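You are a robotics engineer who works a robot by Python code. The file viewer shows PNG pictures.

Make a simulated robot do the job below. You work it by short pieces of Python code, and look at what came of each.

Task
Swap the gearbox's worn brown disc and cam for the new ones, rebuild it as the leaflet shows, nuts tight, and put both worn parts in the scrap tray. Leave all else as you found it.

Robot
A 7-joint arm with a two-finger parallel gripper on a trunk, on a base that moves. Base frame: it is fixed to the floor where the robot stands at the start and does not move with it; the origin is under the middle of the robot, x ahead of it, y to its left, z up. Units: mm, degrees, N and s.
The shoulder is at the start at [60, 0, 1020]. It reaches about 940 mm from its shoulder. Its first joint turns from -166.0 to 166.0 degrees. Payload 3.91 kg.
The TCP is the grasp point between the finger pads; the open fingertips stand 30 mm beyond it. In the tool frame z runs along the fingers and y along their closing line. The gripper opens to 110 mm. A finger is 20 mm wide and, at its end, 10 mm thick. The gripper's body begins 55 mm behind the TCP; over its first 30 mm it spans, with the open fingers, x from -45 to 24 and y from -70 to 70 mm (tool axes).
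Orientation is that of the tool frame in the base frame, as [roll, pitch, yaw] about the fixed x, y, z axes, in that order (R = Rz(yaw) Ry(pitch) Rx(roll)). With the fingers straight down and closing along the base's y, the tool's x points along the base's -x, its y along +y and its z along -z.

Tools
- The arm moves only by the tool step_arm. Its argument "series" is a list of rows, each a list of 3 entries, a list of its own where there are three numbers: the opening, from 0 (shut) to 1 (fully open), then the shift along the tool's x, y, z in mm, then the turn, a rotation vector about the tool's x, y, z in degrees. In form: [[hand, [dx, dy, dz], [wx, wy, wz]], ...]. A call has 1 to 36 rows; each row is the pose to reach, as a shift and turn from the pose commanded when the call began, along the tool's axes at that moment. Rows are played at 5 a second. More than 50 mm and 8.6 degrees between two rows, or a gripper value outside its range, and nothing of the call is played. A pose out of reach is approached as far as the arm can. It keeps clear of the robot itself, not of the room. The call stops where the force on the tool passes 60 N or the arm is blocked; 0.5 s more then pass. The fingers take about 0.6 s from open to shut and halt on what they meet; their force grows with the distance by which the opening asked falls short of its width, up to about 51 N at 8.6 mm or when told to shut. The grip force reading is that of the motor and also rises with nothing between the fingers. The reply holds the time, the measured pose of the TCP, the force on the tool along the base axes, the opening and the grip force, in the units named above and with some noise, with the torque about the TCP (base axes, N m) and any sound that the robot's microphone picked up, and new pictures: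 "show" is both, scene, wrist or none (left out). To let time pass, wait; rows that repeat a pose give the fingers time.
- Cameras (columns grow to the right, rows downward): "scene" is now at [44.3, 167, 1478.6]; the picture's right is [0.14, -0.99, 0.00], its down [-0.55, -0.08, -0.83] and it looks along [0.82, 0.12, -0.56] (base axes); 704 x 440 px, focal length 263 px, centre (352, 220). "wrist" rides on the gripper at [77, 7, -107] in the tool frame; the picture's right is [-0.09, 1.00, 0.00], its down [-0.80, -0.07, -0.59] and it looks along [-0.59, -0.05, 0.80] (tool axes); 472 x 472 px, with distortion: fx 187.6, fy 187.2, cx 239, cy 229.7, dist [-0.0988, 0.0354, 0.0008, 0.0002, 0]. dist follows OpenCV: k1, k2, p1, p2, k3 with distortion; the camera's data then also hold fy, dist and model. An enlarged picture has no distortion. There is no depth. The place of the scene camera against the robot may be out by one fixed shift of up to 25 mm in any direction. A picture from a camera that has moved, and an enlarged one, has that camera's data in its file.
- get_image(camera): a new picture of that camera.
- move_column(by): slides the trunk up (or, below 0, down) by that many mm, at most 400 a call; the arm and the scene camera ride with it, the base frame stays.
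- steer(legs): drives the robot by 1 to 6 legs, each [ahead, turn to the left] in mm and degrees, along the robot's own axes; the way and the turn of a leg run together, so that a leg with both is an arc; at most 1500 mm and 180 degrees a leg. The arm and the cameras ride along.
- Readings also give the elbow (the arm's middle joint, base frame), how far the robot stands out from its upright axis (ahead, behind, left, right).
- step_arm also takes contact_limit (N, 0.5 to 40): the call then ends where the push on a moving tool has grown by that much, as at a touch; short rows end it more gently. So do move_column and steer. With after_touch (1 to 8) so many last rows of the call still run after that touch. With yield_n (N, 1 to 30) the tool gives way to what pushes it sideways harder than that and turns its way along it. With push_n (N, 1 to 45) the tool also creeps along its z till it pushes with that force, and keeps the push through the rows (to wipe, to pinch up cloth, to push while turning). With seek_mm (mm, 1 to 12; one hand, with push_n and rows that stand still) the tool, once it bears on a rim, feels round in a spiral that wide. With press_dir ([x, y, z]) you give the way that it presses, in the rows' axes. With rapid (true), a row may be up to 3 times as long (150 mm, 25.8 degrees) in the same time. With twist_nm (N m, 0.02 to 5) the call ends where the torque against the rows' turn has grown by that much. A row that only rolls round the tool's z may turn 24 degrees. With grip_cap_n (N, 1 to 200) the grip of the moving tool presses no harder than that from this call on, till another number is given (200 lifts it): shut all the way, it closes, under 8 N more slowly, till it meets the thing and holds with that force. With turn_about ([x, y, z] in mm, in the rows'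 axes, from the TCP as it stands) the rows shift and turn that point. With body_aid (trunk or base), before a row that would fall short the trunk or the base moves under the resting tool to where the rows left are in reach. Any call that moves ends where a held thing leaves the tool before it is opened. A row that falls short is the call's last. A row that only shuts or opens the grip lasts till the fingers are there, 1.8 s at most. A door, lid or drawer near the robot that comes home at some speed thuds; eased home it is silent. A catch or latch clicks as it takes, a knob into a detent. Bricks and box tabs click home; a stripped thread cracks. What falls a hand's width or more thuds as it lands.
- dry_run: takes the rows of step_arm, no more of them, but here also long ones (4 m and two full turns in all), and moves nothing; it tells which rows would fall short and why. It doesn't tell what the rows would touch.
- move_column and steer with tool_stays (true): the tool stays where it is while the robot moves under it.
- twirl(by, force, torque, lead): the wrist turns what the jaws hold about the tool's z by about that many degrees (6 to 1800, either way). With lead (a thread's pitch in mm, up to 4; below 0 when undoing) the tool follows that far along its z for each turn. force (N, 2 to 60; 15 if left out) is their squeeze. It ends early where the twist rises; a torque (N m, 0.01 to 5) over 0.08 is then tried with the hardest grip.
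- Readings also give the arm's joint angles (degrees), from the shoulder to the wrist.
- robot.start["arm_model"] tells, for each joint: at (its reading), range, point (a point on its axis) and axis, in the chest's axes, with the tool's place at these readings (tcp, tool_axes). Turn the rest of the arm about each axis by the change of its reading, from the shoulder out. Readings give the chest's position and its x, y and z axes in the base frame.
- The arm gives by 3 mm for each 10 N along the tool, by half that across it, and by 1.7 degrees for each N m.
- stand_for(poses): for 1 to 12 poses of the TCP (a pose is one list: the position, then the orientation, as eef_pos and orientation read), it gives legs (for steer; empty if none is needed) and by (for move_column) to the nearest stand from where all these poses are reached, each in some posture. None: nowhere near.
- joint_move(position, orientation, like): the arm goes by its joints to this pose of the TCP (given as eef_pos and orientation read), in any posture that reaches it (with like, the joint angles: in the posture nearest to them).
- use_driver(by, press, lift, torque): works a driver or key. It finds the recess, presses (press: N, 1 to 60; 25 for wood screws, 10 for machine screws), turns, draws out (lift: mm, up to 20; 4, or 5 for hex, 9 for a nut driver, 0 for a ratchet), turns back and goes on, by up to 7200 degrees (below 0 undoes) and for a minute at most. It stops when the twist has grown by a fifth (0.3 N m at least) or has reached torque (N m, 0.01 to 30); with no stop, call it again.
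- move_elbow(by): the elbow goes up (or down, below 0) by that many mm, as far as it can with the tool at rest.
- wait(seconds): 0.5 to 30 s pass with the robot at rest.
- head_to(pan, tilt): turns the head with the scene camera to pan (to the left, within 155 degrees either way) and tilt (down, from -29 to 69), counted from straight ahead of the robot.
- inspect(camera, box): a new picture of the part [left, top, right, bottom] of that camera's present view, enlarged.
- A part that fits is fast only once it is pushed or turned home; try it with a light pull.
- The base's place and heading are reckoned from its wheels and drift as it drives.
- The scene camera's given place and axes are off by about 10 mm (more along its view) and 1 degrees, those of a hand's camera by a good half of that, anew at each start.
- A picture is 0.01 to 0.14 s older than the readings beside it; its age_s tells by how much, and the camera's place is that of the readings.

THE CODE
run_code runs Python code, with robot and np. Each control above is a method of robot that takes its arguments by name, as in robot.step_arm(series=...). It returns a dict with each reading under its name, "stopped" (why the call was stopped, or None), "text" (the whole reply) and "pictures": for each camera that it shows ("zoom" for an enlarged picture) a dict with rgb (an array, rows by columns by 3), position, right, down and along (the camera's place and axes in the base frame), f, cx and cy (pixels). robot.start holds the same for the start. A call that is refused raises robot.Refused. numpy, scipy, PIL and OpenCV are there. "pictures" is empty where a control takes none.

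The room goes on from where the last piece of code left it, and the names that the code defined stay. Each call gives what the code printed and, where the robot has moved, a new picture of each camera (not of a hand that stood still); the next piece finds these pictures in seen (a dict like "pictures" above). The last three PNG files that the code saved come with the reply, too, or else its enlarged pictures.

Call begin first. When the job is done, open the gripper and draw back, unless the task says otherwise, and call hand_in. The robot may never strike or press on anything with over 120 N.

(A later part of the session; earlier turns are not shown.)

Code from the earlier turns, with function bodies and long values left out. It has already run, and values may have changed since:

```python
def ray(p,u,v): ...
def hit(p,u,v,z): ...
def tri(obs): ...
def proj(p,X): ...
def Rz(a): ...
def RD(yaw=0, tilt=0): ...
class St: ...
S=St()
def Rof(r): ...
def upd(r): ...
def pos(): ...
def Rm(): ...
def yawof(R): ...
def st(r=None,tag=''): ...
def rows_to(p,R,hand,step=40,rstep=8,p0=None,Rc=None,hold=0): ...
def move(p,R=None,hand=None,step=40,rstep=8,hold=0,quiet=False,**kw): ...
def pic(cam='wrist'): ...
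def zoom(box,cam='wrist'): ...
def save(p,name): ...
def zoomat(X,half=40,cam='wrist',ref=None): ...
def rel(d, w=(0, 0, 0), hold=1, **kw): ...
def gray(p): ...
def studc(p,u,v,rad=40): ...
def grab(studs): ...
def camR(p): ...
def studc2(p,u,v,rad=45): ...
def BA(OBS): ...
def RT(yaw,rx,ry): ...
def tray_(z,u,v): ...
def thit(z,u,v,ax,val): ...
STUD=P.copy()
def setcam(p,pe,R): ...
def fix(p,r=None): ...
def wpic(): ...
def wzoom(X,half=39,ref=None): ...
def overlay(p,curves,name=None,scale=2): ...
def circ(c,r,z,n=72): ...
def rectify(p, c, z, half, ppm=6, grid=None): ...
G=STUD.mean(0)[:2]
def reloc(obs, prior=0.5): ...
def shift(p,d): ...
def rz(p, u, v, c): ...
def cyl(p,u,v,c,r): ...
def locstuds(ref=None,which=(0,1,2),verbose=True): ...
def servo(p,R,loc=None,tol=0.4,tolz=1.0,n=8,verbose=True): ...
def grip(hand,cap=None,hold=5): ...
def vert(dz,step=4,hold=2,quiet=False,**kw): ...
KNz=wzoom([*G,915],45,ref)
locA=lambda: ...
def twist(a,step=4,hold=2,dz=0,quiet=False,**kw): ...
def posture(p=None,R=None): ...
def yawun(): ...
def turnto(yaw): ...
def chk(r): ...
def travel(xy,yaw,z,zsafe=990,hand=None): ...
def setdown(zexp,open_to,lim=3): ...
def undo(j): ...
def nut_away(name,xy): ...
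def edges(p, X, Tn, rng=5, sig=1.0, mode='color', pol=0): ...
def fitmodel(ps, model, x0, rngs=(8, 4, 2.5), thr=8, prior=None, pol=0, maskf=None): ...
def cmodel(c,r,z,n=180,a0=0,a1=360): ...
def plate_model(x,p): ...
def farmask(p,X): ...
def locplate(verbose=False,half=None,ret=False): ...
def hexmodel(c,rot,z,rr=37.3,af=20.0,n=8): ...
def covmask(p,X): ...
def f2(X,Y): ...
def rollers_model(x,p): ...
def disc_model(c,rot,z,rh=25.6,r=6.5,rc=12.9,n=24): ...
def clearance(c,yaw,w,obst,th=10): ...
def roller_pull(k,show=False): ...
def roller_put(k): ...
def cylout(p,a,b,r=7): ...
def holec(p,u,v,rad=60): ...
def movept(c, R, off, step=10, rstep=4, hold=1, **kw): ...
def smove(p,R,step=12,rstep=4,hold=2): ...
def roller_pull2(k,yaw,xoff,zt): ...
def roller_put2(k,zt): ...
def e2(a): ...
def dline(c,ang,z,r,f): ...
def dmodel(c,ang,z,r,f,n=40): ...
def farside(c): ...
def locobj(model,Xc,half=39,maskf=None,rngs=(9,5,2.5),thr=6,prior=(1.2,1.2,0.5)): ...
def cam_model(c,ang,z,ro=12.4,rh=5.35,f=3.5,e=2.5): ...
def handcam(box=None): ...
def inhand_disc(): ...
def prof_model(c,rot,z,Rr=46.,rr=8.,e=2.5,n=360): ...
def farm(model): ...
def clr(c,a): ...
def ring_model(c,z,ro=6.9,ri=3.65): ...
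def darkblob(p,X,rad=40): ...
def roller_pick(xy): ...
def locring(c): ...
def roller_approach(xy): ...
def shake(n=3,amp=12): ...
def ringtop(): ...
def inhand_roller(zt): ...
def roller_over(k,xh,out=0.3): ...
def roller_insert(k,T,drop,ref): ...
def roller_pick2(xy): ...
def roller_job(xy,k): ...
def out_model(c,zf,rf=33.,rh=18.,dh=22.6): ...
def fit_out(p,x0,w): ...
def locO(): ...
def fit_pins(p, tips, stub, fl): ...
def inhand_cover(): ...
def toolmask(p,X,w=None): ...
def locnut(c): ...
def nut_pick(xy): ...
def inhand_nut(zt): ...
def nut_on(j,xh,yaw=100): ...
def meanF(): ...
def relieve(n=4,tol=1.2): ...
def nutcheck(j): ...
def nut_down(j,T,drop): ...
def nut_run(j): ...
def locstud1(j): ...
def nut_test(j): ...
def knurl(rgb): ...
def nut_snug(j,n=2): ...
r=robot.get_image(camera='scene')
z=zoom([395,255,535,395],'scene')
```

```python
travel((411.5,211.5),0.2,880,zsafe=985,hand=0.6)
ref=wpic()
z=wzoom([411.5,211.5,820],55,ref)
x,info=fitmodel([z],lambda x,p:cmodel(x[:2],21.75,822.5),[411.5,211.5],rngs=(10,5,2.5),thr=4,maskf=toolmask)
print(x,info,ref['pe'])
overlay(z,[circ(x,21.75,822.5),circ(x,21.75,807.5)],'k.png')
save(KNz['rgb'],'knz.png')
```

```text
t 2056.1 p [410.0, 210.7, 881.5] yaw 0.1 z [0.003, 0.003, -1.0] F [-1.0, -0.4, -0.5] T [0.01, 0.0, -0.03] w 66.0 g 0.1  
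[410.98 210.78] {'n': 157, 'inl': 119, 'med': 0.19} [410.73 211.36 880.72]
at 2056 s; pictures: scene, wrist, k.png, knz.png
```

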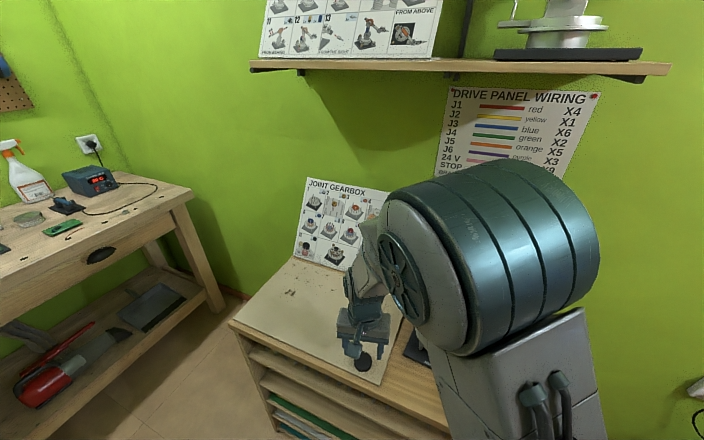

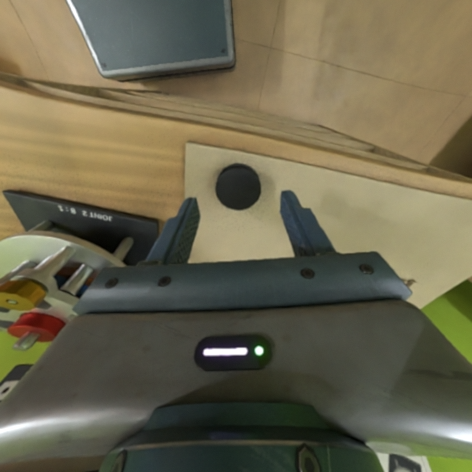

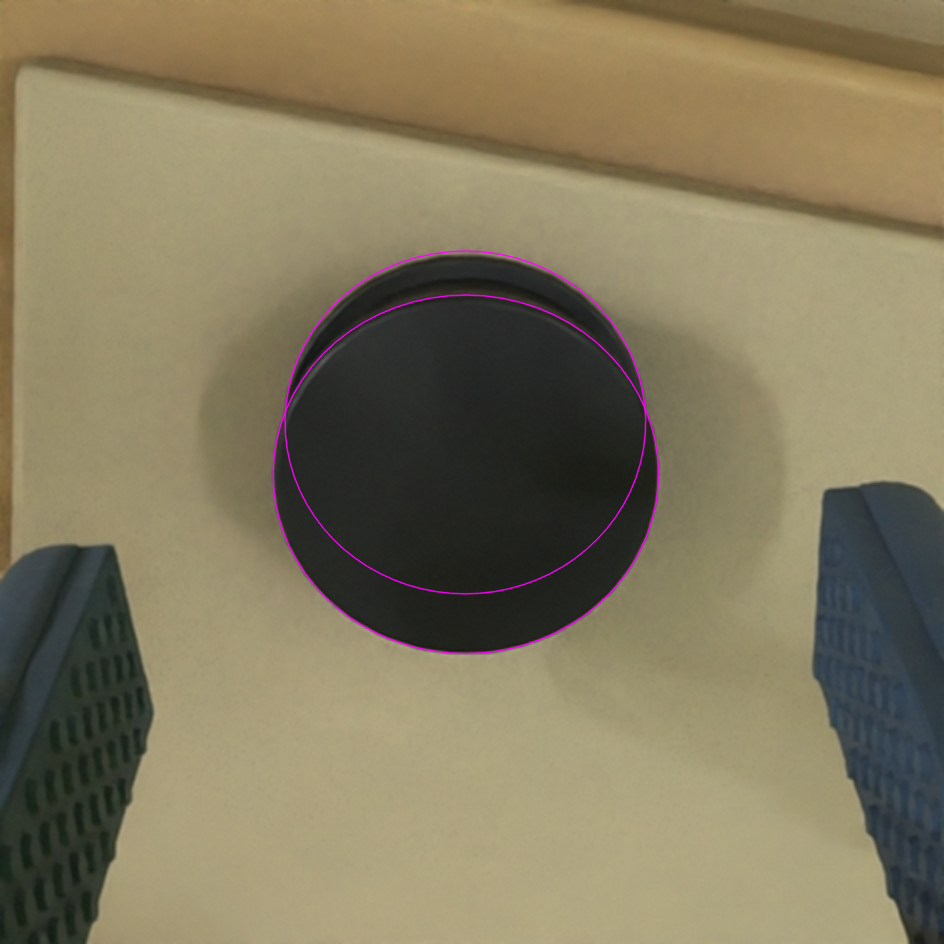

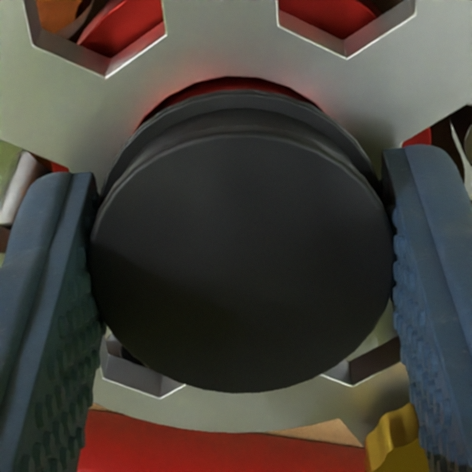

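```python
KN=np.array(x)
def locknob(verbose=False):
    ref=wpic(); z=wzoom([*KN,818],60,ref)
    def mod(x,p):
        X1,N1=cmodel(KN-x[:2],21.75,822.5); X2,N2=cmodel(KN-x[:2],21.75,807.5)
        return X1,N1
    x,info=fitmodel([z],mod,[0,0],rngs=(10,5,2.5),thr=4,maskf=toolmask)
    if verbose: print(x,info)
    S.kz=shift(z,np.r_[x,0])
    return shift(ref,np.r_[x,0])
chk(move([KN[0],KN[1],848],RD(0.1),hand=0.55,hold=2,step=10))
ref=servo([*KN,846],RD(0.1),locknob,tol=0.5,tolz=2,n=5)
r=vert(-12,step=0.8,contact_limit=3)
ref=locknob(True); print(ref['pe'])
overlay(S.kz,[circ(KN,21.75,822.5),circ(KN,21.75,807.5)],'k.png')
```

```text
t 2057.4 p [411.7, 211.7, 847.9] yaw 0.5 z [-0.005, -0.007, -1.0] F [0.9, -0.1, -0.1] T [0.02, -0.02, 0.02] w 60.2 g 0.0  
servo 3 pe [410.73 210.89 846.48] err [ 0.25 -0.11 -0.48] rot [-0.1  0.2 -0.1]
vert t 2062.7 p [411.3, 211.1, 838.3] yaw 0.2 z [0.003, 0.002, -1.0] F [0.5, -0.2, 0.4] T [-0.02, -0.01, -0.01] w 60.2 g 0.1 STOP:stopped in row 13: the force on the tool changed by as much as was asked; the commanded pose now lies on the row's line, as far along as the tool got 
[-0.55 -0.18] {'n': 162, 'inl': 116, 'med': 0.28}
[410.59 211.   838.43]
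at 2063 s; pictures: scene, wrist, k.png
```

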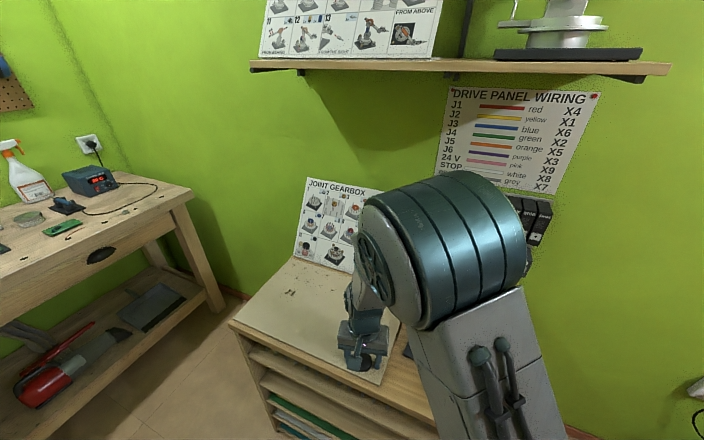

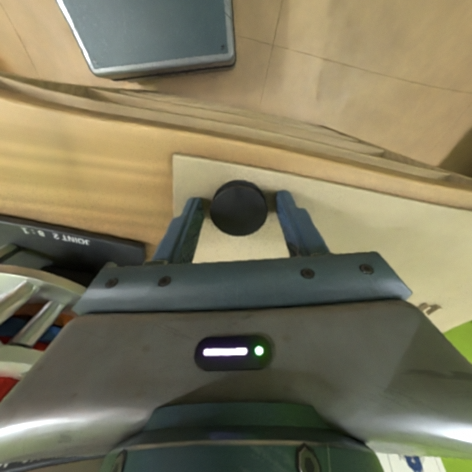

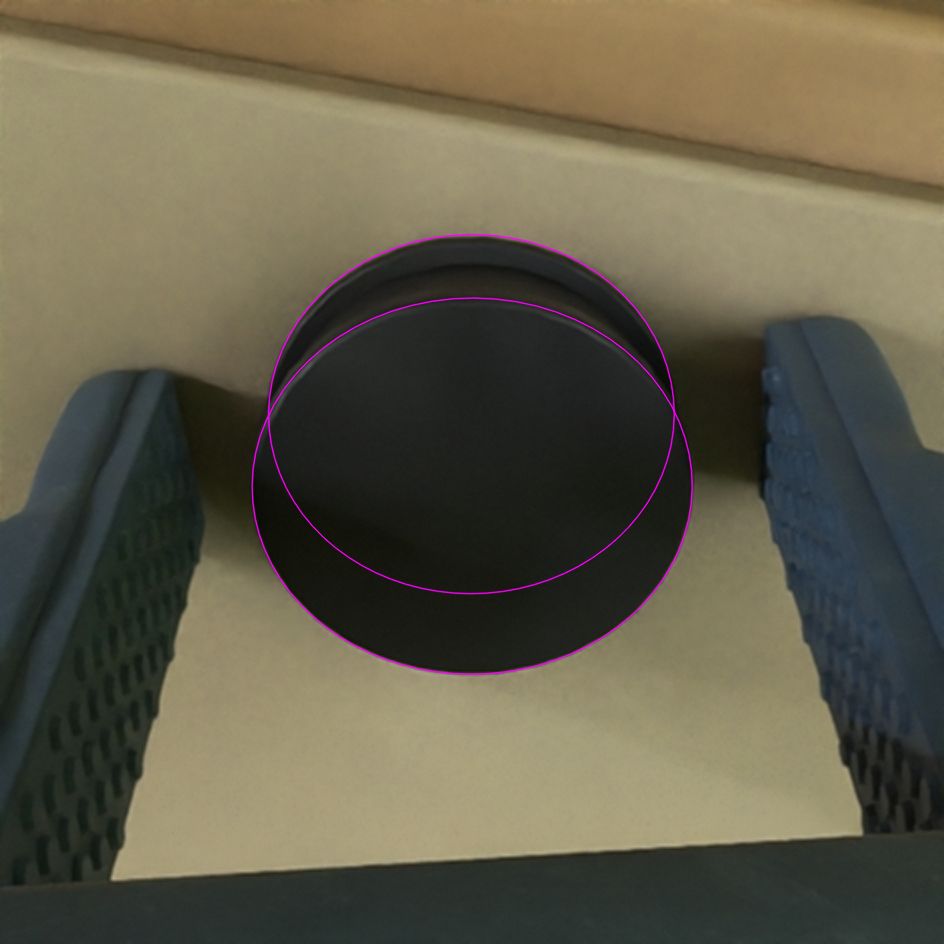

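```python
r=vert(0.6,step=0.6,hold=2)
grip(0,25,8)
zg=pos()[2]; print('zg',zg)
chk(vert(12,step=2)); chk(vert(30,step=6))
hc=handcam([180,160,300,280])
x,info=fitmodel([hc],lambda x,p:cmodel(x[:2],21.75,x[2]),[0,0,-16],rngs=(12,5,2.5),thr=4,prior=[5,5,1.0])
print(x,info); KH=x
overlay(hc,[circ(x[:2],21.75,x[2]),circ(x[:2],21.75,x[2]-15)],'k.png')
```

```text
vert t 2063.4 p [411.8, 209.2, 839.7] yaw 0.2 z [0.003, 0.002, -1.0] F [0.0, -0.5, 0.6] T [0.01, 0.03, 0.01] w 60.4 g 0.0  
grip t 2066.0 p [411.9, 209.7, 839.4] yaw 0.2 z [0.003, 0.002, -1.0] F [1.0, 0.6, 0.1] T [0.0, -0.02, -0.03] w 42.7 g 23.9  
zg 839.4
vert t 2067.7 p [410.8, 211.2, 849.5] yaw 0.2 z [0.003, 0.002, -1.0] F [0.6, 0.4, -0.2] T [0.0, 0.01, 0.01] w 42.7 g 24.2  
vert t 2069.2 p [410.5, 210.1, 879.7] yaw 0.2 z [0.002, 0.002, -1.0] F [-0.8, 0.0, 0.3] T [-0.01, 0.02, -0.02] w 42.7 g 24.1  
[  0.62  -0.19 -17.17] {'n': 159, 'inl': 132, 'med': 0.19}
at 2069 s; pictures: scene, wrist, k.png
```

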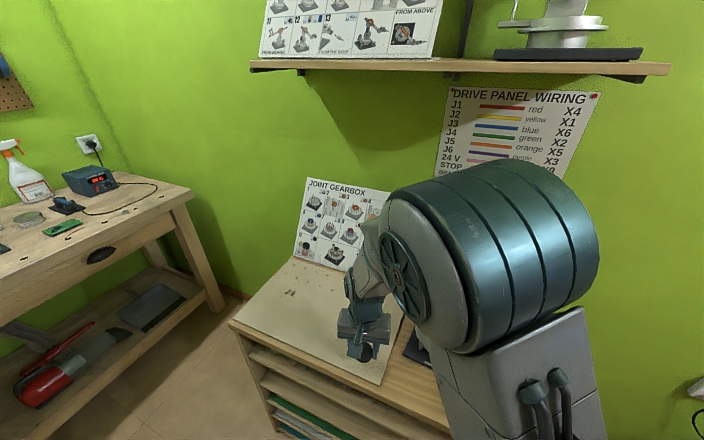

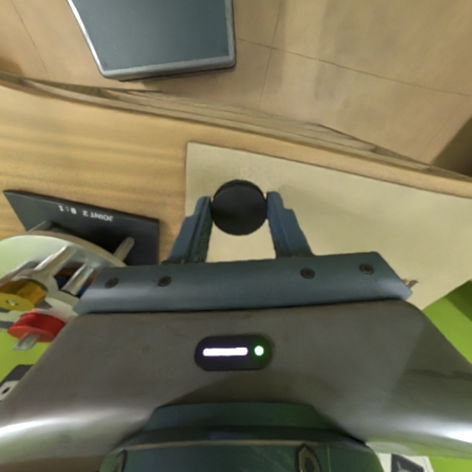

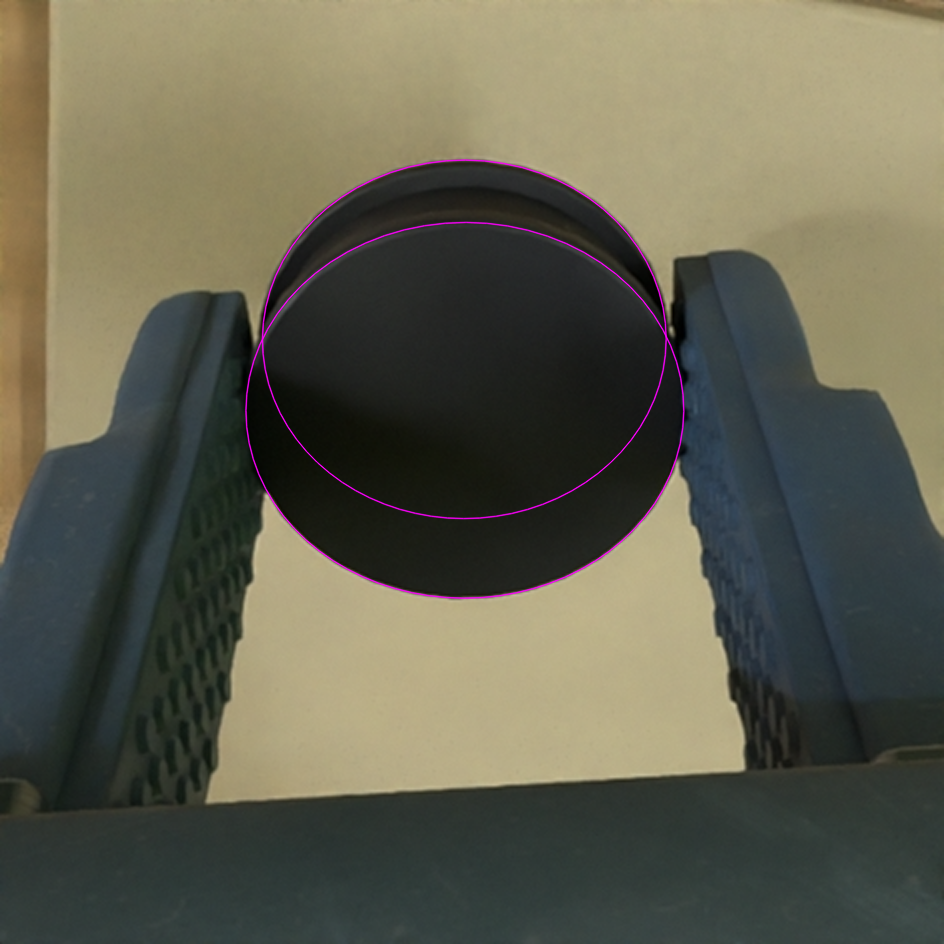

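```python
chk(move([411,211,975],RD(0.1),step=20,hold=1,quiet=True))
tgt=np.array([499.6,7.8])-KH[:2]
chk(smove([tgt[0],tgt[1],975],RD(0.1),step=20))
ref=locplate(True)
z=wzoom([*G[:2],915],55,ref)
overlay(z,[circ([499.6,7.8],6,918),circ([499.6,7.8],20,911)],'k.png')
```

```text
t 2073.9 p [498.3, 10.8, 975.0] yaw -0.3 z [-0.005, -0.007, -1.0] F [-0.7, -0.5, -0.5] T [0.03, -0.01, 0.0] w 42.7 g 24.0  
plate [-0.65 -0.24  0.99] {'n': 133, 'inl': 125, 'med': 0.14} pe [498.33  10.54 975.46]
at 2074 s; pictures: scene, wrist, k.png
```

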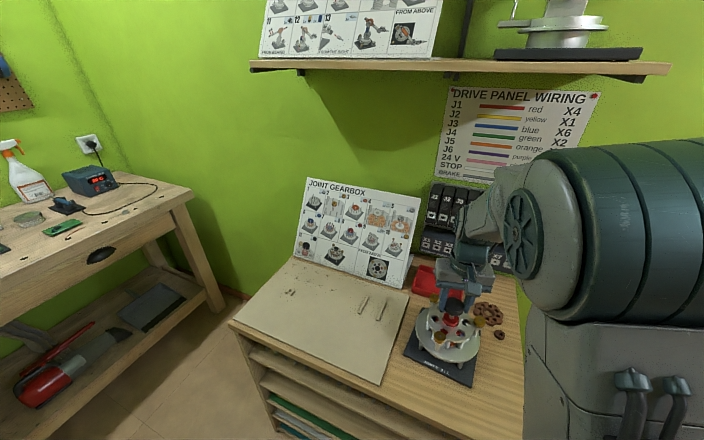

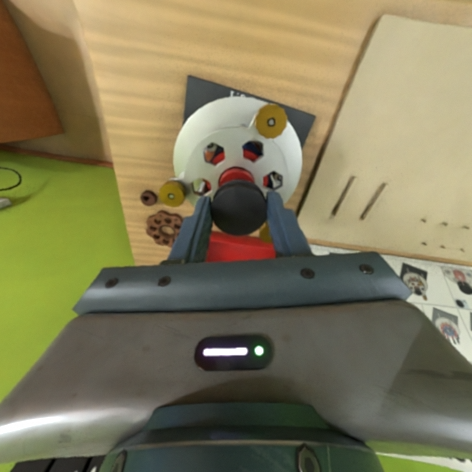

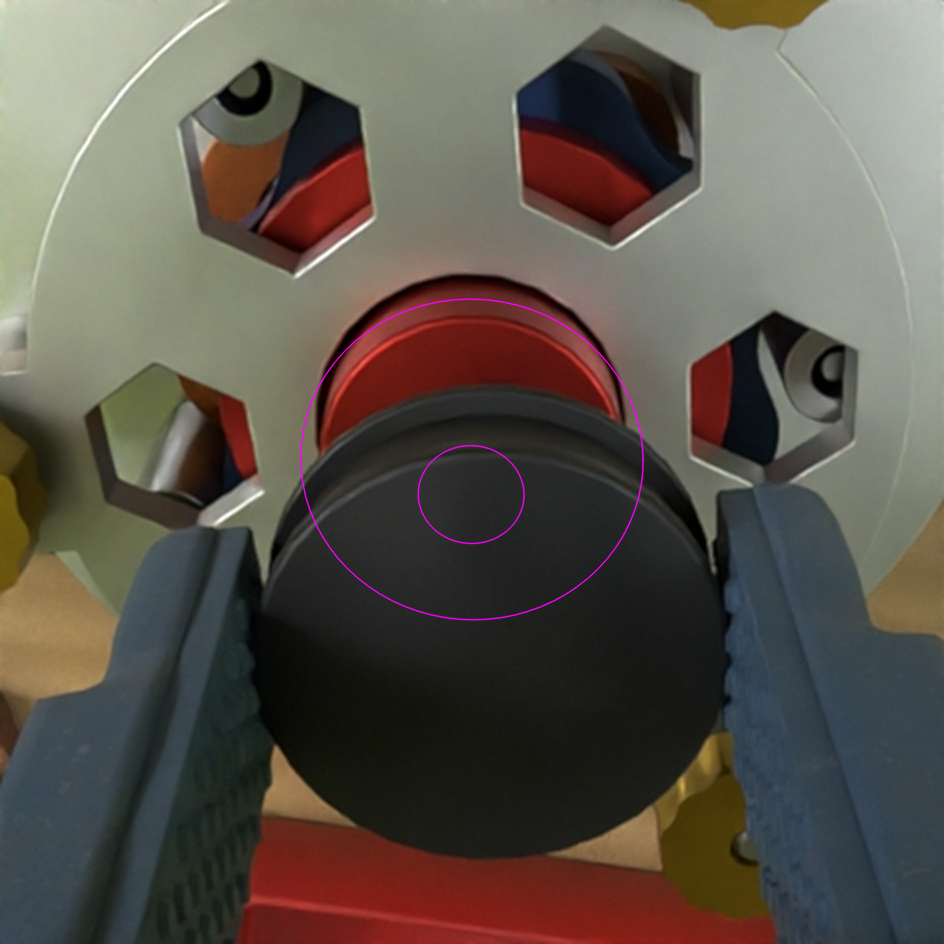

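```python
ref=servo([tgt[0],tgt[1],966],RD(0.1),locplate,tol=0.5,tolz=1.5,n=5)
ref=servo([tgt[0],tgt[1],957.5],RD(0.1),locplate,tol=0.35,tolz=1.2,n=7)
print(meanF())
r=vert(-17,step=0.7,contact_limit=4)
ref=locplate(True)
z=wzoom([*G[:2],915],50,ref)
x,info=fitmodel([z],lambda x,p:cmodel(x[:2],21.75,x[2]),[*(ref['pe'][:2]+KH[:2]),ref['pe'][2]+KH[2]],rngs=(8,4,2.5),thr=4,prior=[5,5,1.0])
print(x,info)
overlay(z,[circ(x[:2],21.75,x[2]),circ(x[:2],21.75,x[2]-15)],'k.png')
```

```text
servo 2 pe [498.87   8.05 964.9 ] err [ 0.11 -0.06  1.1 ] rot [-0.3  0.1 -0. ]
servo 4 pe [499.32   8.   958.14] err [-0.34 -0.01 -0.64] rot [-0.2  0.1 -0. ]
[-0.17 -0.22 -0.04]
vert t 2084.7 p [499.7, 7.6, 942.0] yaw 0.2 z [0.003, 0.005, -1.0] F [0.0, 0.6, 2.7] T [0.05, 0.02, -0.01] w 42.7 g 24.4  
plate [-0.48 -0.4   0.23] {'n': 138, 'inl': 121, 'med': 0.17} pe [499.16   7.72 942.49]
[499.68   7.64 925.71] {'n': 137, 'inl': 106, 'med': 0.28}
at 2085 s; pictures: scene, wrist, k.png
```

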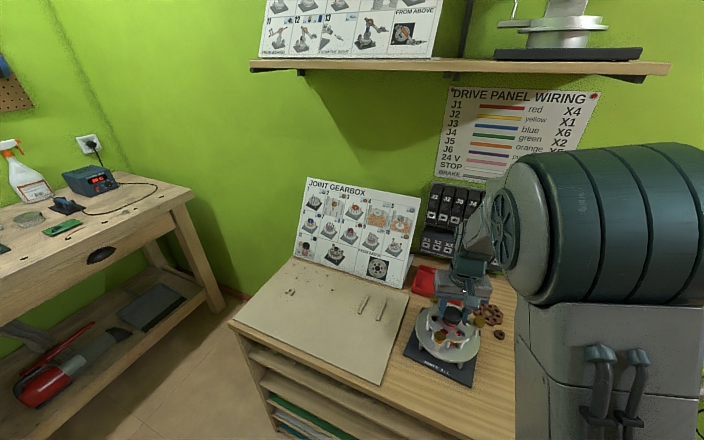

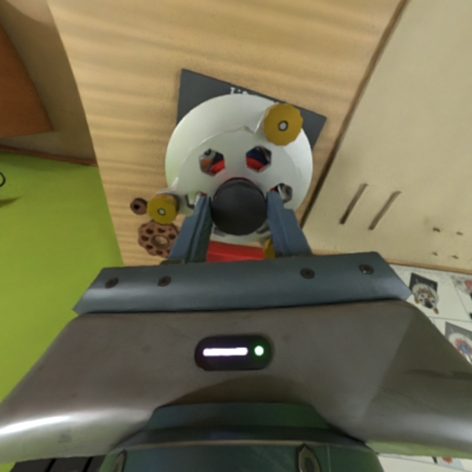

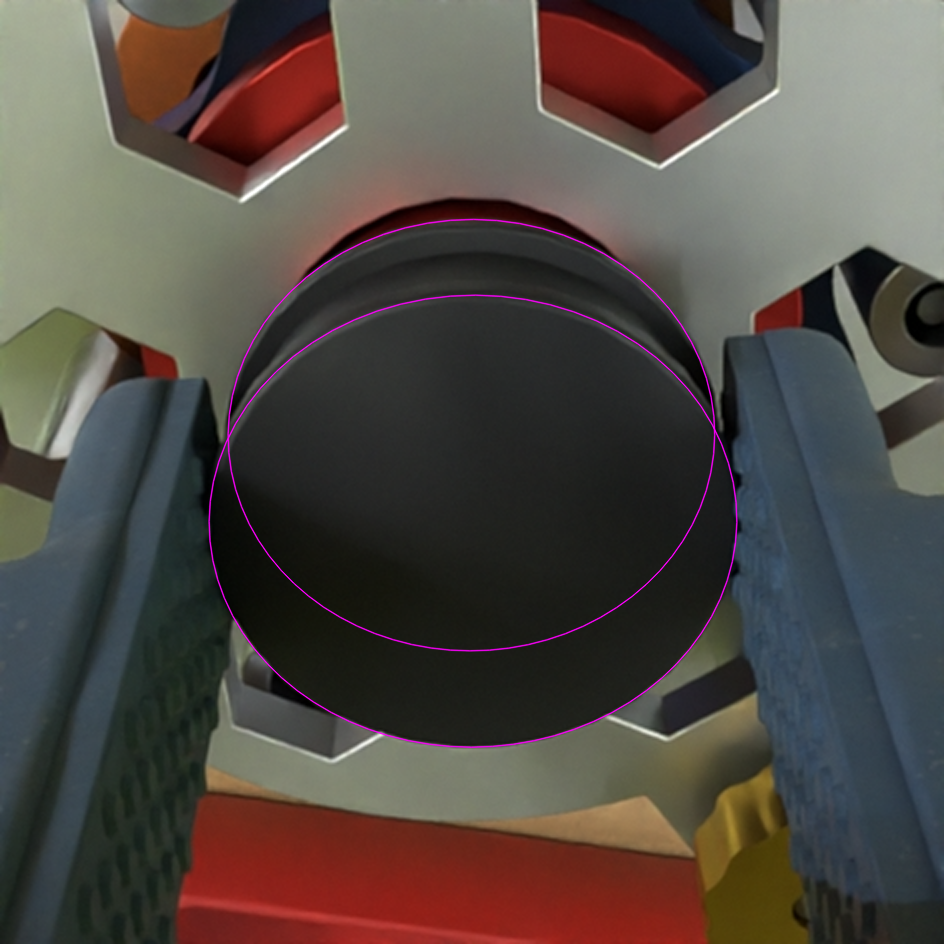

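```python
r=vert(-3,step=0.5,contact_limit=7); print(r['text'][-300:])
ref=locplate(True)
r=vert(2.0,step=0.7)
grip(0.55,hold=5)
chk(vert(35,step=6))
ref=locplate(True)
z=wzoom([*G[:2],915],45,ref)
x,info=fitmodel([z],lambda x,p:cmodel(x[:2],21.75,x[2]),[499.7,7.7,926],rngs=(8,4,2.5),thr=4,prior=[5,5,1.0])
print(x,info)
overlay(z,[circ(x[:2],21.75,x[2]),circ(x[:2],21.75,x[2]-15)],'k.png')
```

```text
vert t 2086.5 p [499.8, 7.8, 942.1] yaw 0.1 z [0.003, 0.0, -1.0] F [-0.1, -0.1, 1.3] T [0.03, -0.04, 0.03] w 42.7 g 24.3 STOP:stopped in row 6: the force on the tool changed by as much as was asked; the commanded pose now lies on the row's line, as far along as the tool got 
0]
chest position: [-0.4, 0.6, 1018.4]
chest axes: [[1.0, -0.0001, -0.0001], [0.0001, 1.0, -0.0001], [0.0001, 0.0001, 1.0]]
head pan, tilt: [8.0, 33.8]
stopped in row 6: the force on the tool changed by as much as was asked; the commanded pose now lies on the row's line, as far along as the tool got
plate [-0.01  0.36  0.13] {'n': 146, 'inl': 121, 'med': 0.17} pe [499.43   7.73 942.61]
vert t 2087.5 p [499.5, 8.5, 942.9] yaw 0.2 z [0.003, -0.002, -1.0] F [0.1, -0.6, -2.3] T [0.01, -0.02, 0.0] w 42.7 g 23.7  
grip t 2088.9 p [498.4, 7.8, 945.9] yaw 0.2 z [0.003, -0.002, -1.0] F [-0.1, -0.6, -0.6] T [-0.03, 0.0, 0.0] w 61.0 g 0.1  
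vert t 2090.6 p [499.3, 7.6, 979.5] yaw 0.2 z [0.003, -0.002, -1.0] F [-0.5, 0.3, -0.2] T [0.02, 0.01, 0.05] w 61.0 g 0.0  
plate [ 0.34 -0.41  0.1 ] {'n': 131, 'inl': 117, 'med': 0.15} pe [499.58   7.84 979.24]
[499.43   7.6  926.47] {'n': 157, 'inl': 105, 'med': 0.28}
at 2091 s; pictures: scene, wrist, k.png
```

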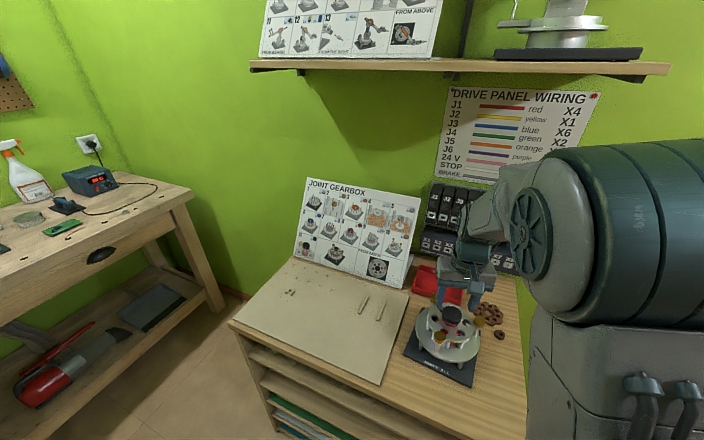

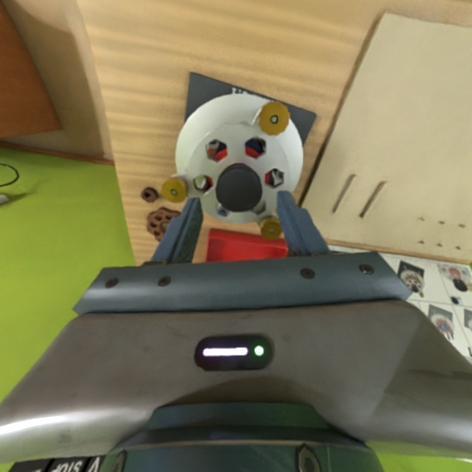

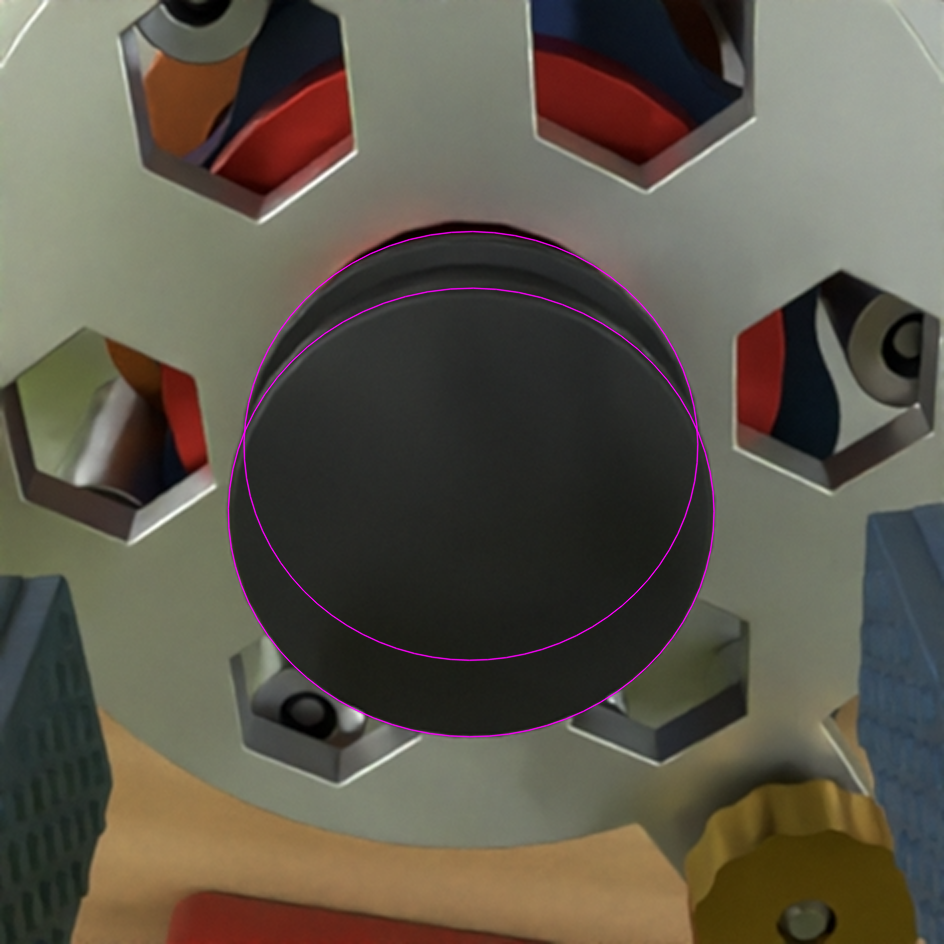

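```python
travel(STUD[0][:2],0,950,zsafe=975,hand=0.36)
nut_snug(0,1)
z=wzoom([*STUD[0][:2],910],30); save(z['rgb'],'nA.png')
```

```text
t 2093.5 p [442.1, 40.6, 949.7] yaw 0.1 z [-0.002, 0.002, -1.0] F [-0.8, 0.7, 0.7] T [0.0, -0.02, 0.01] w 39.2 g 0.2  
servo 1 pe [442.46  41.02 933.11] err [ 0.28  0.07 -0.11] rot [-0.1 -0.1 -0.1]
knurl 11.599912733493097
grip t 2097.6 p [442.2, 39.7, 933.2] yaw 0.2 z [0.0, -0.009, -1.0] F [-0.6, 0.9, 1.5] T [0.03, 0.01, 0.07] w 24.3 g 51.3  
0 [(3.1, 0.43), (7.7, 0.34), (11.8, 0.24), (15.8, 0.16)] False
grip t 2101.5 p [442.9, 40.3, 932.7] yaw -16.1 z [0.007, -0.002, -1.0] F [0.1, 0.8, -0.8] T [-0.04, -0.02, -0.02] w 39.5 g 0.0  
knurl 9.000523600503483
at 2104 s; pictures: scene, wrist, nA.png
```

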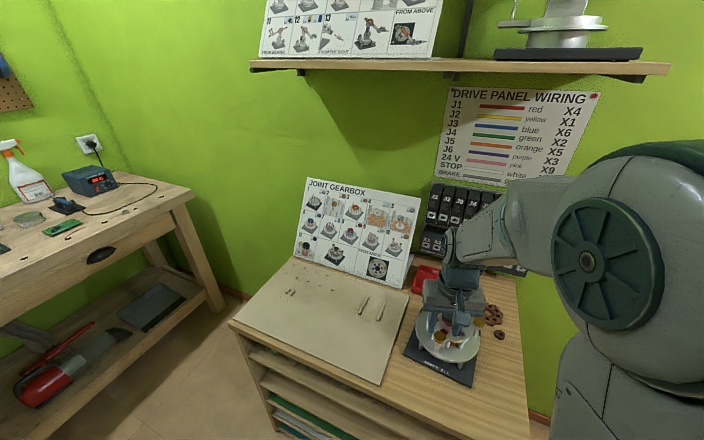

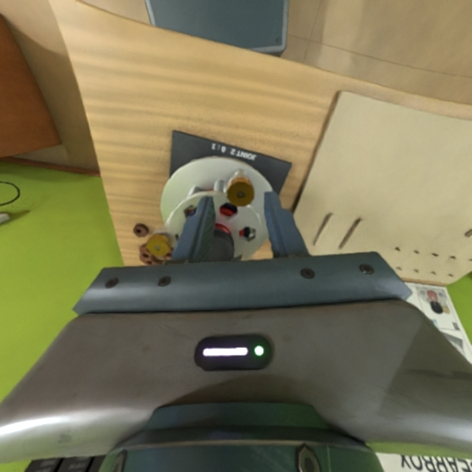

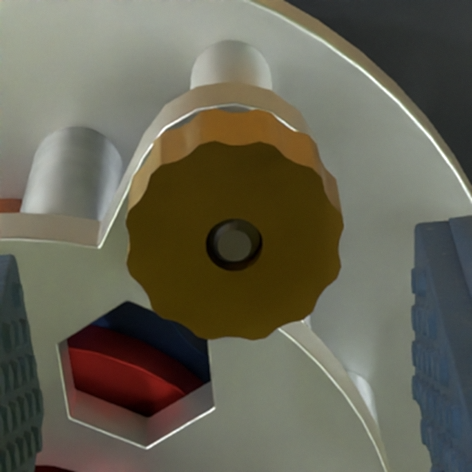

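```python
travel(STUD[1][:2],0,950,zsafe=975,hand=0.36)
nut_snug(1,1)
z=wzoom([*STUD[1][:2],910],30); save(z['rgb'],'nB.png')
```

```text
t 2107.5 p [558.0, 40.7, 951.5] yaw -0.0 z [0.003, -0.002, -1.0] F [0.3, -0.2, 0.2] T [0.0, -0.04, 0.0] w 39.5 g 0.1  
servo 5 pe [557.71  40.9  933.44] err [-0.53  0.13 -0.44] rot [-0.1  0.   0. ]
knurl -12.300000000000008
grip t 2114.6 p [556.7, 40.4, 932.6] yaw -0.0 z [0.0, 0.002, -1.0] F [-0.5, 0.7, -1.0] T [0.02, -0.01, -0.04] w 24.4 g 50.8  
1 [(3.7, 0.19), (7.5, 0.15), (11.7, 0.09), (15.9, -0.02)] False
grip t 2119.6 p [556.4, 41.3, 933.2] yaw -16.0 z [0.001, -0.002, -1.0] F [0.2, 0.7, 0.4] T [-0.03, -0.01, 0.0] w 39.9 g 0.0  
knurl -13.299738199947635
at 2122 s; pictures: scene, wrist, nB.png
```

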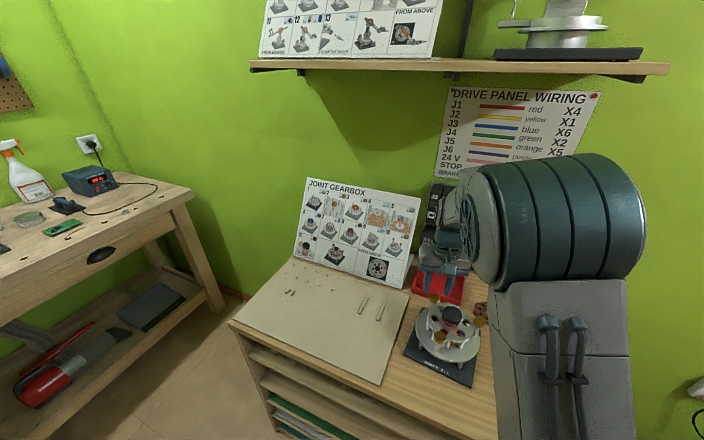

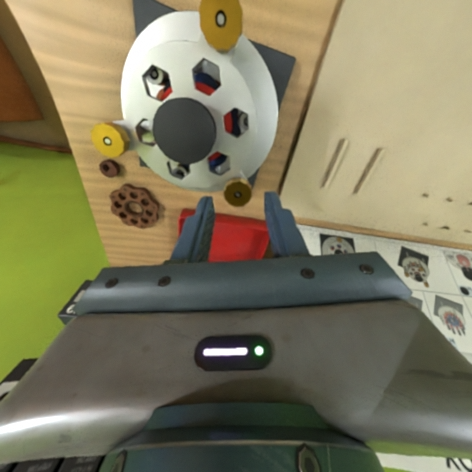

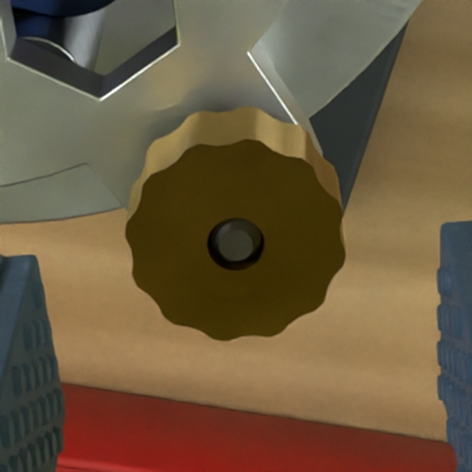

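```python
def nut_snug2(j,n=1,ph=13.5):
    loc=locstud1(j)
    if np.linalg.norm(pos()[:2]-STUD[j][:2])>5: travel(STUD[j][:2],0,950,zsafe=975,hand=0.36)
    ref=locstuds(which=(j,),verbose=False)
    chk(vert(933.0-ref['pe'][2],step=3,contact_limit=5,quiet=True))
    for k in range(n):
        k0=knurl(handcam()['rgb'])[0]+yawof(Rm())
        yw=(k0-ph+15)%30-15
        ref=servo([*STUD[j][:2],933.0],RD(yw),loc,tolz=0.8,n=6)
        print('knurl',k0,'yaw',yw,'rel',knurl(handcam()['rgb'])[0])
        r=grip(0,200,6); y0=yawof(Rm()); out=[]
        for i in range(4):
            r=twist(4.0,step=2,hold=0,quiet=True,twist_nm=0.5); out.append((round(y0-yawof(Rm()),1),r['ft_torque'][2],r.get('gripper_width',None)))
            if abs(r['ft_torque'][2])>0.5 or r['stopped']: break
        print(j,out,'heard' in r['text'],r['stopped'])
        grip(0.36,hold=4)
        chk(move(pos(),RD(0),hold=2,quiet=True))
        print('knurl',knurl(handcam()['rgb'])[0]+yawof(Rm()))
    chk(vert(30,step=6,quiet=True))
nut_snug2(1,1)
```

```text
servo 2 pe [557.19  41.14 933.08] err [-0.02 -0.11 -0.08] rot [-0.31  0.08  0.  ]
knurl -13.299738199947628 yaw 3.200261800052374 rel 13.4
grip t 2127.8 p [555.6, 41.2, 933.1] yaw 3.2 z [0.001, 0.005, -1.0] F [-1.0, 0.7, 1.3] T [0.1, 0.09, -0.03] w 24.5 g 50.9  
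1 [(3.1, 0.36, None), (7.1, 0.25, None), (11.4, 0.21, None), (15.5, 0.12, None)] False None
grip t 2131.5 p [555.4, 41.6, 933.0] yaw -12.8 z [0.004, 0.001, -1.0] F [-0.6, 0.1, 0.0] T [0.01, 0.03, -0.03] w 39.3 g 0.0  
knurl 14.500000000000005
at 2134 s; pictures: scene, wrist, 2582_zoom.png, 2583_zoom.png, 2591_zoom.png
```

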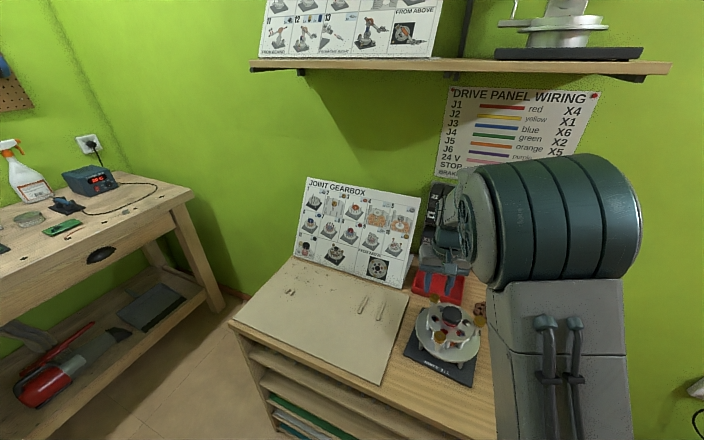

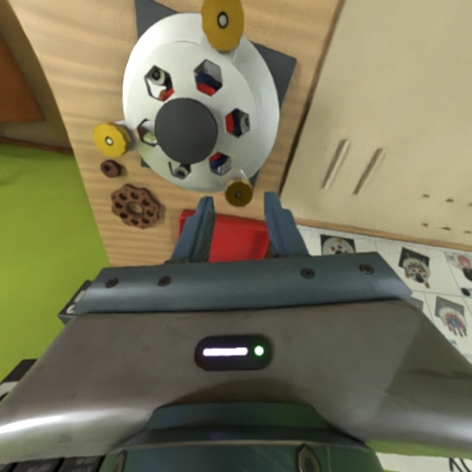

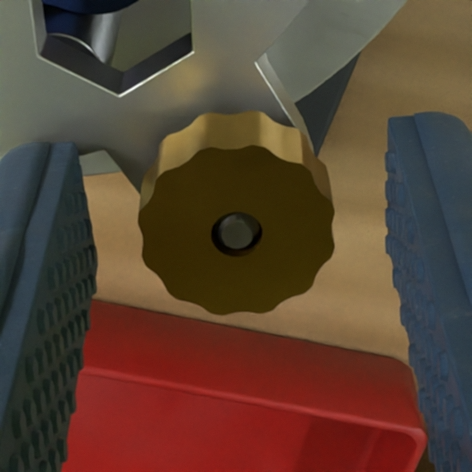

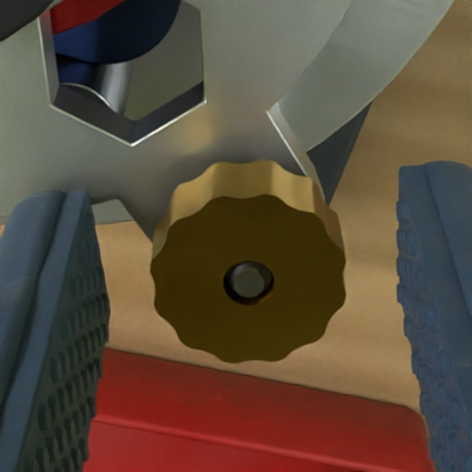

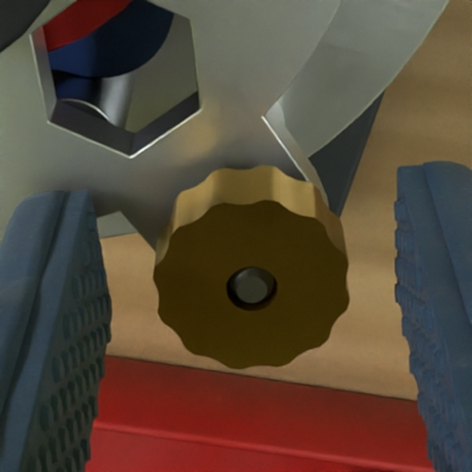

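```python
chk(move([560,41,1000],RD(0),hand=0.9,hold=1,quiet=True))
chk(move([640,10,1000],RD(0),hold=3,step=20))
T1=wpic(); TZ1=wzoom([685,10,815],85,T1); save(TZ1['rgb'],'t1.png')
img=rectify(T1,[660,-20],800,200,2,50); save(img if not isinstance(img,dict) else img['rgb'],'t1r.png')
```

```text
t 2136.6 p [638.8, 10.9, 998.2] yaw 0.2 z [0.002, 0.003, -1.0] F [-0.1, 0.2, -0.5] T [0.04, 0.02, -0.01] w 98.4 g 0.0
at 2137 s; pictures: scene, wrist, t1.png, t1r.png
```

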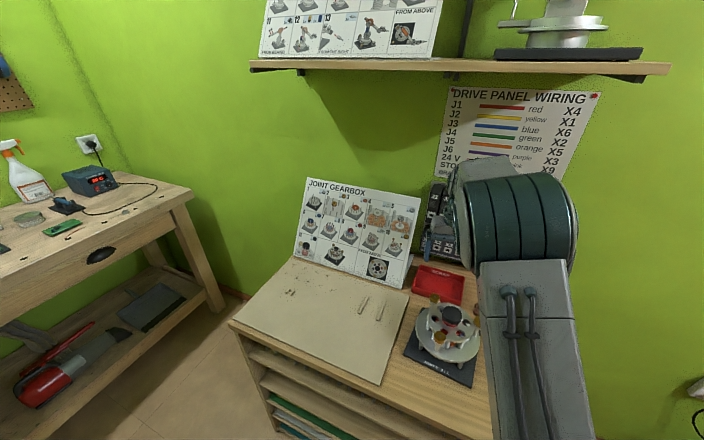

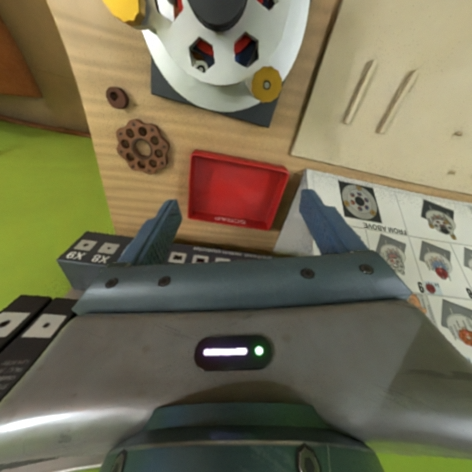

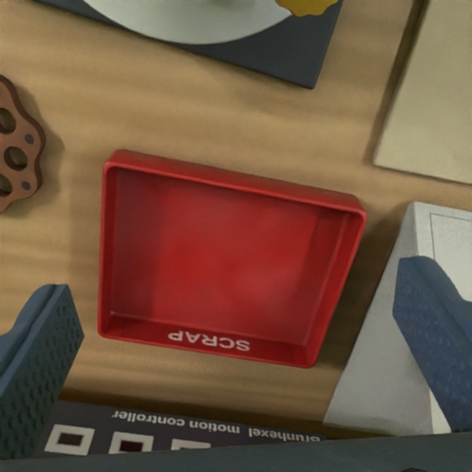

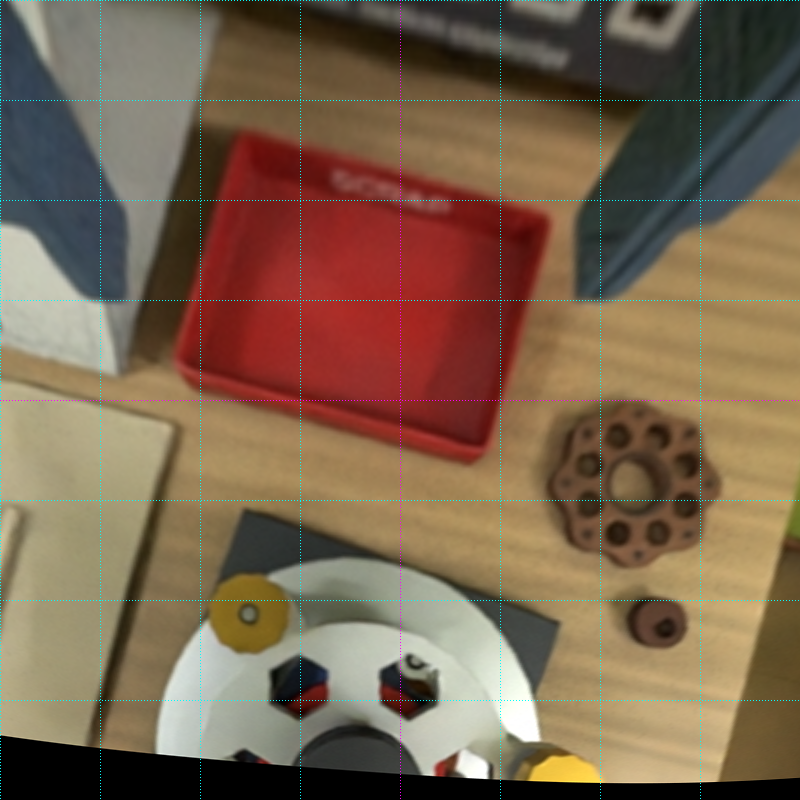

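```python
chk(move([690,-60,985],RD(0),hold=3,step=20))
T2=wpic(); TZ2=wzoom([695,0,815],85,T2); save(TZ2['rgb'],'t2.png')
for z in (800,830):
    print(z,[np.round(hit(TZ1,u,v,z),1) for u,v in [(103,160),(368,210),(312,368),(97,335)]])
print([np.round(hit(TZ1,u,v,800),1) for u,v in [(115,148),(360,196)]])
```

```text
t 2138.3 p [688.9, -59.8, 981.4] yaw 0.1 z [-0.002, -0.005, -1.0] F [0.8, -0.4, 0.5] T [0.03, 0.0, -0.04] w 98.4 g 0.0  
800 [array([633.2, -63.8, 800. ]), array([675.8,  93.9, 800. ]), array([796.9,  61. , 800. ]), array([753.1, -97. , 800. ])]
830 [array([626.4, -55.9, 830. ]), array([664.8,  86.2, 830. ]), array([773.9,  56.5, 830. ]), array([734.4, -85.8, 830. ])]
[array([627.3, -55.3, 800. ]), array([666.7,  88.2, 800. ])]
at 2138 s; pictures: scene, wrist, t2.png
```

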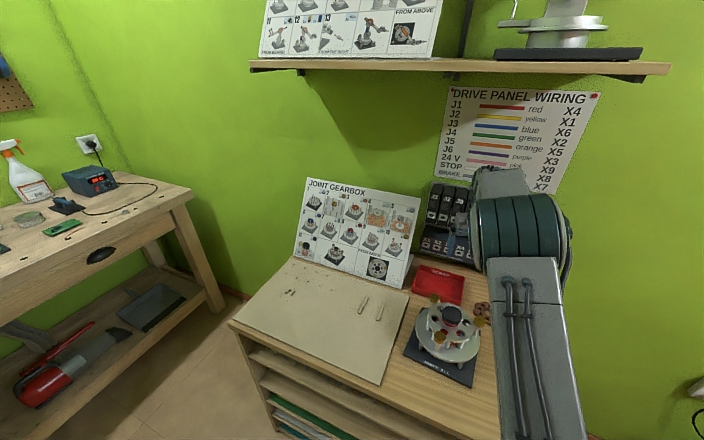

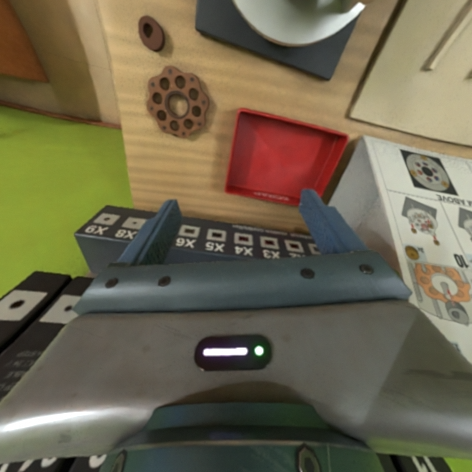

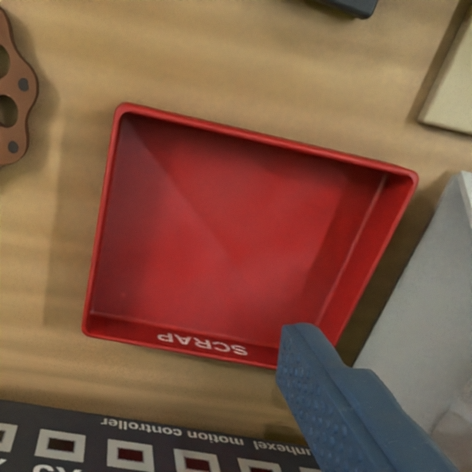

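```python
for z in (825,830,835):
    print(z,[np.round(hit(TZ2,u,v,z),1)[:2] for u,v in [(117,100),(421,173),(81,335)]],[np.round(hit(TZ1,u,v,z),1)[:2] for u,v in [(103,160),(368,210),(97,335)]])
z=zoom([400,170,500,310],'scene'); save(z['rgb'],'pan.png')
a=rectify(T2,[720,0],800,200,2,50); save(a,'t2r.png')
sp=pic('scene')
print(sp['position'])
```

```text
825 [array([623.8, -55.8]), array([664.8,  88.4]), array([736. , -86.4])] [array([627.5, -57.2]), array([666.6,  87.4]), array([737.5, -87.7])]
830 [array([623.6, -55.8]), array([663.8,  85.7]), array([733.7, -85.8])] [array([626.4, -55.9]), array([664.8,  86.2]), array([734.4, -85.8])]
835 [array([623.4, -55.7]), array([662.8,  83. ]), array([731.4, -85.2])] [array([625.3, -54.5]), array([662.9,  84.9]), array([731.3, -84. ])]
[  44.5  167.  1476.9]
at 2138 s; pictures: pan.png, t2r.png
```

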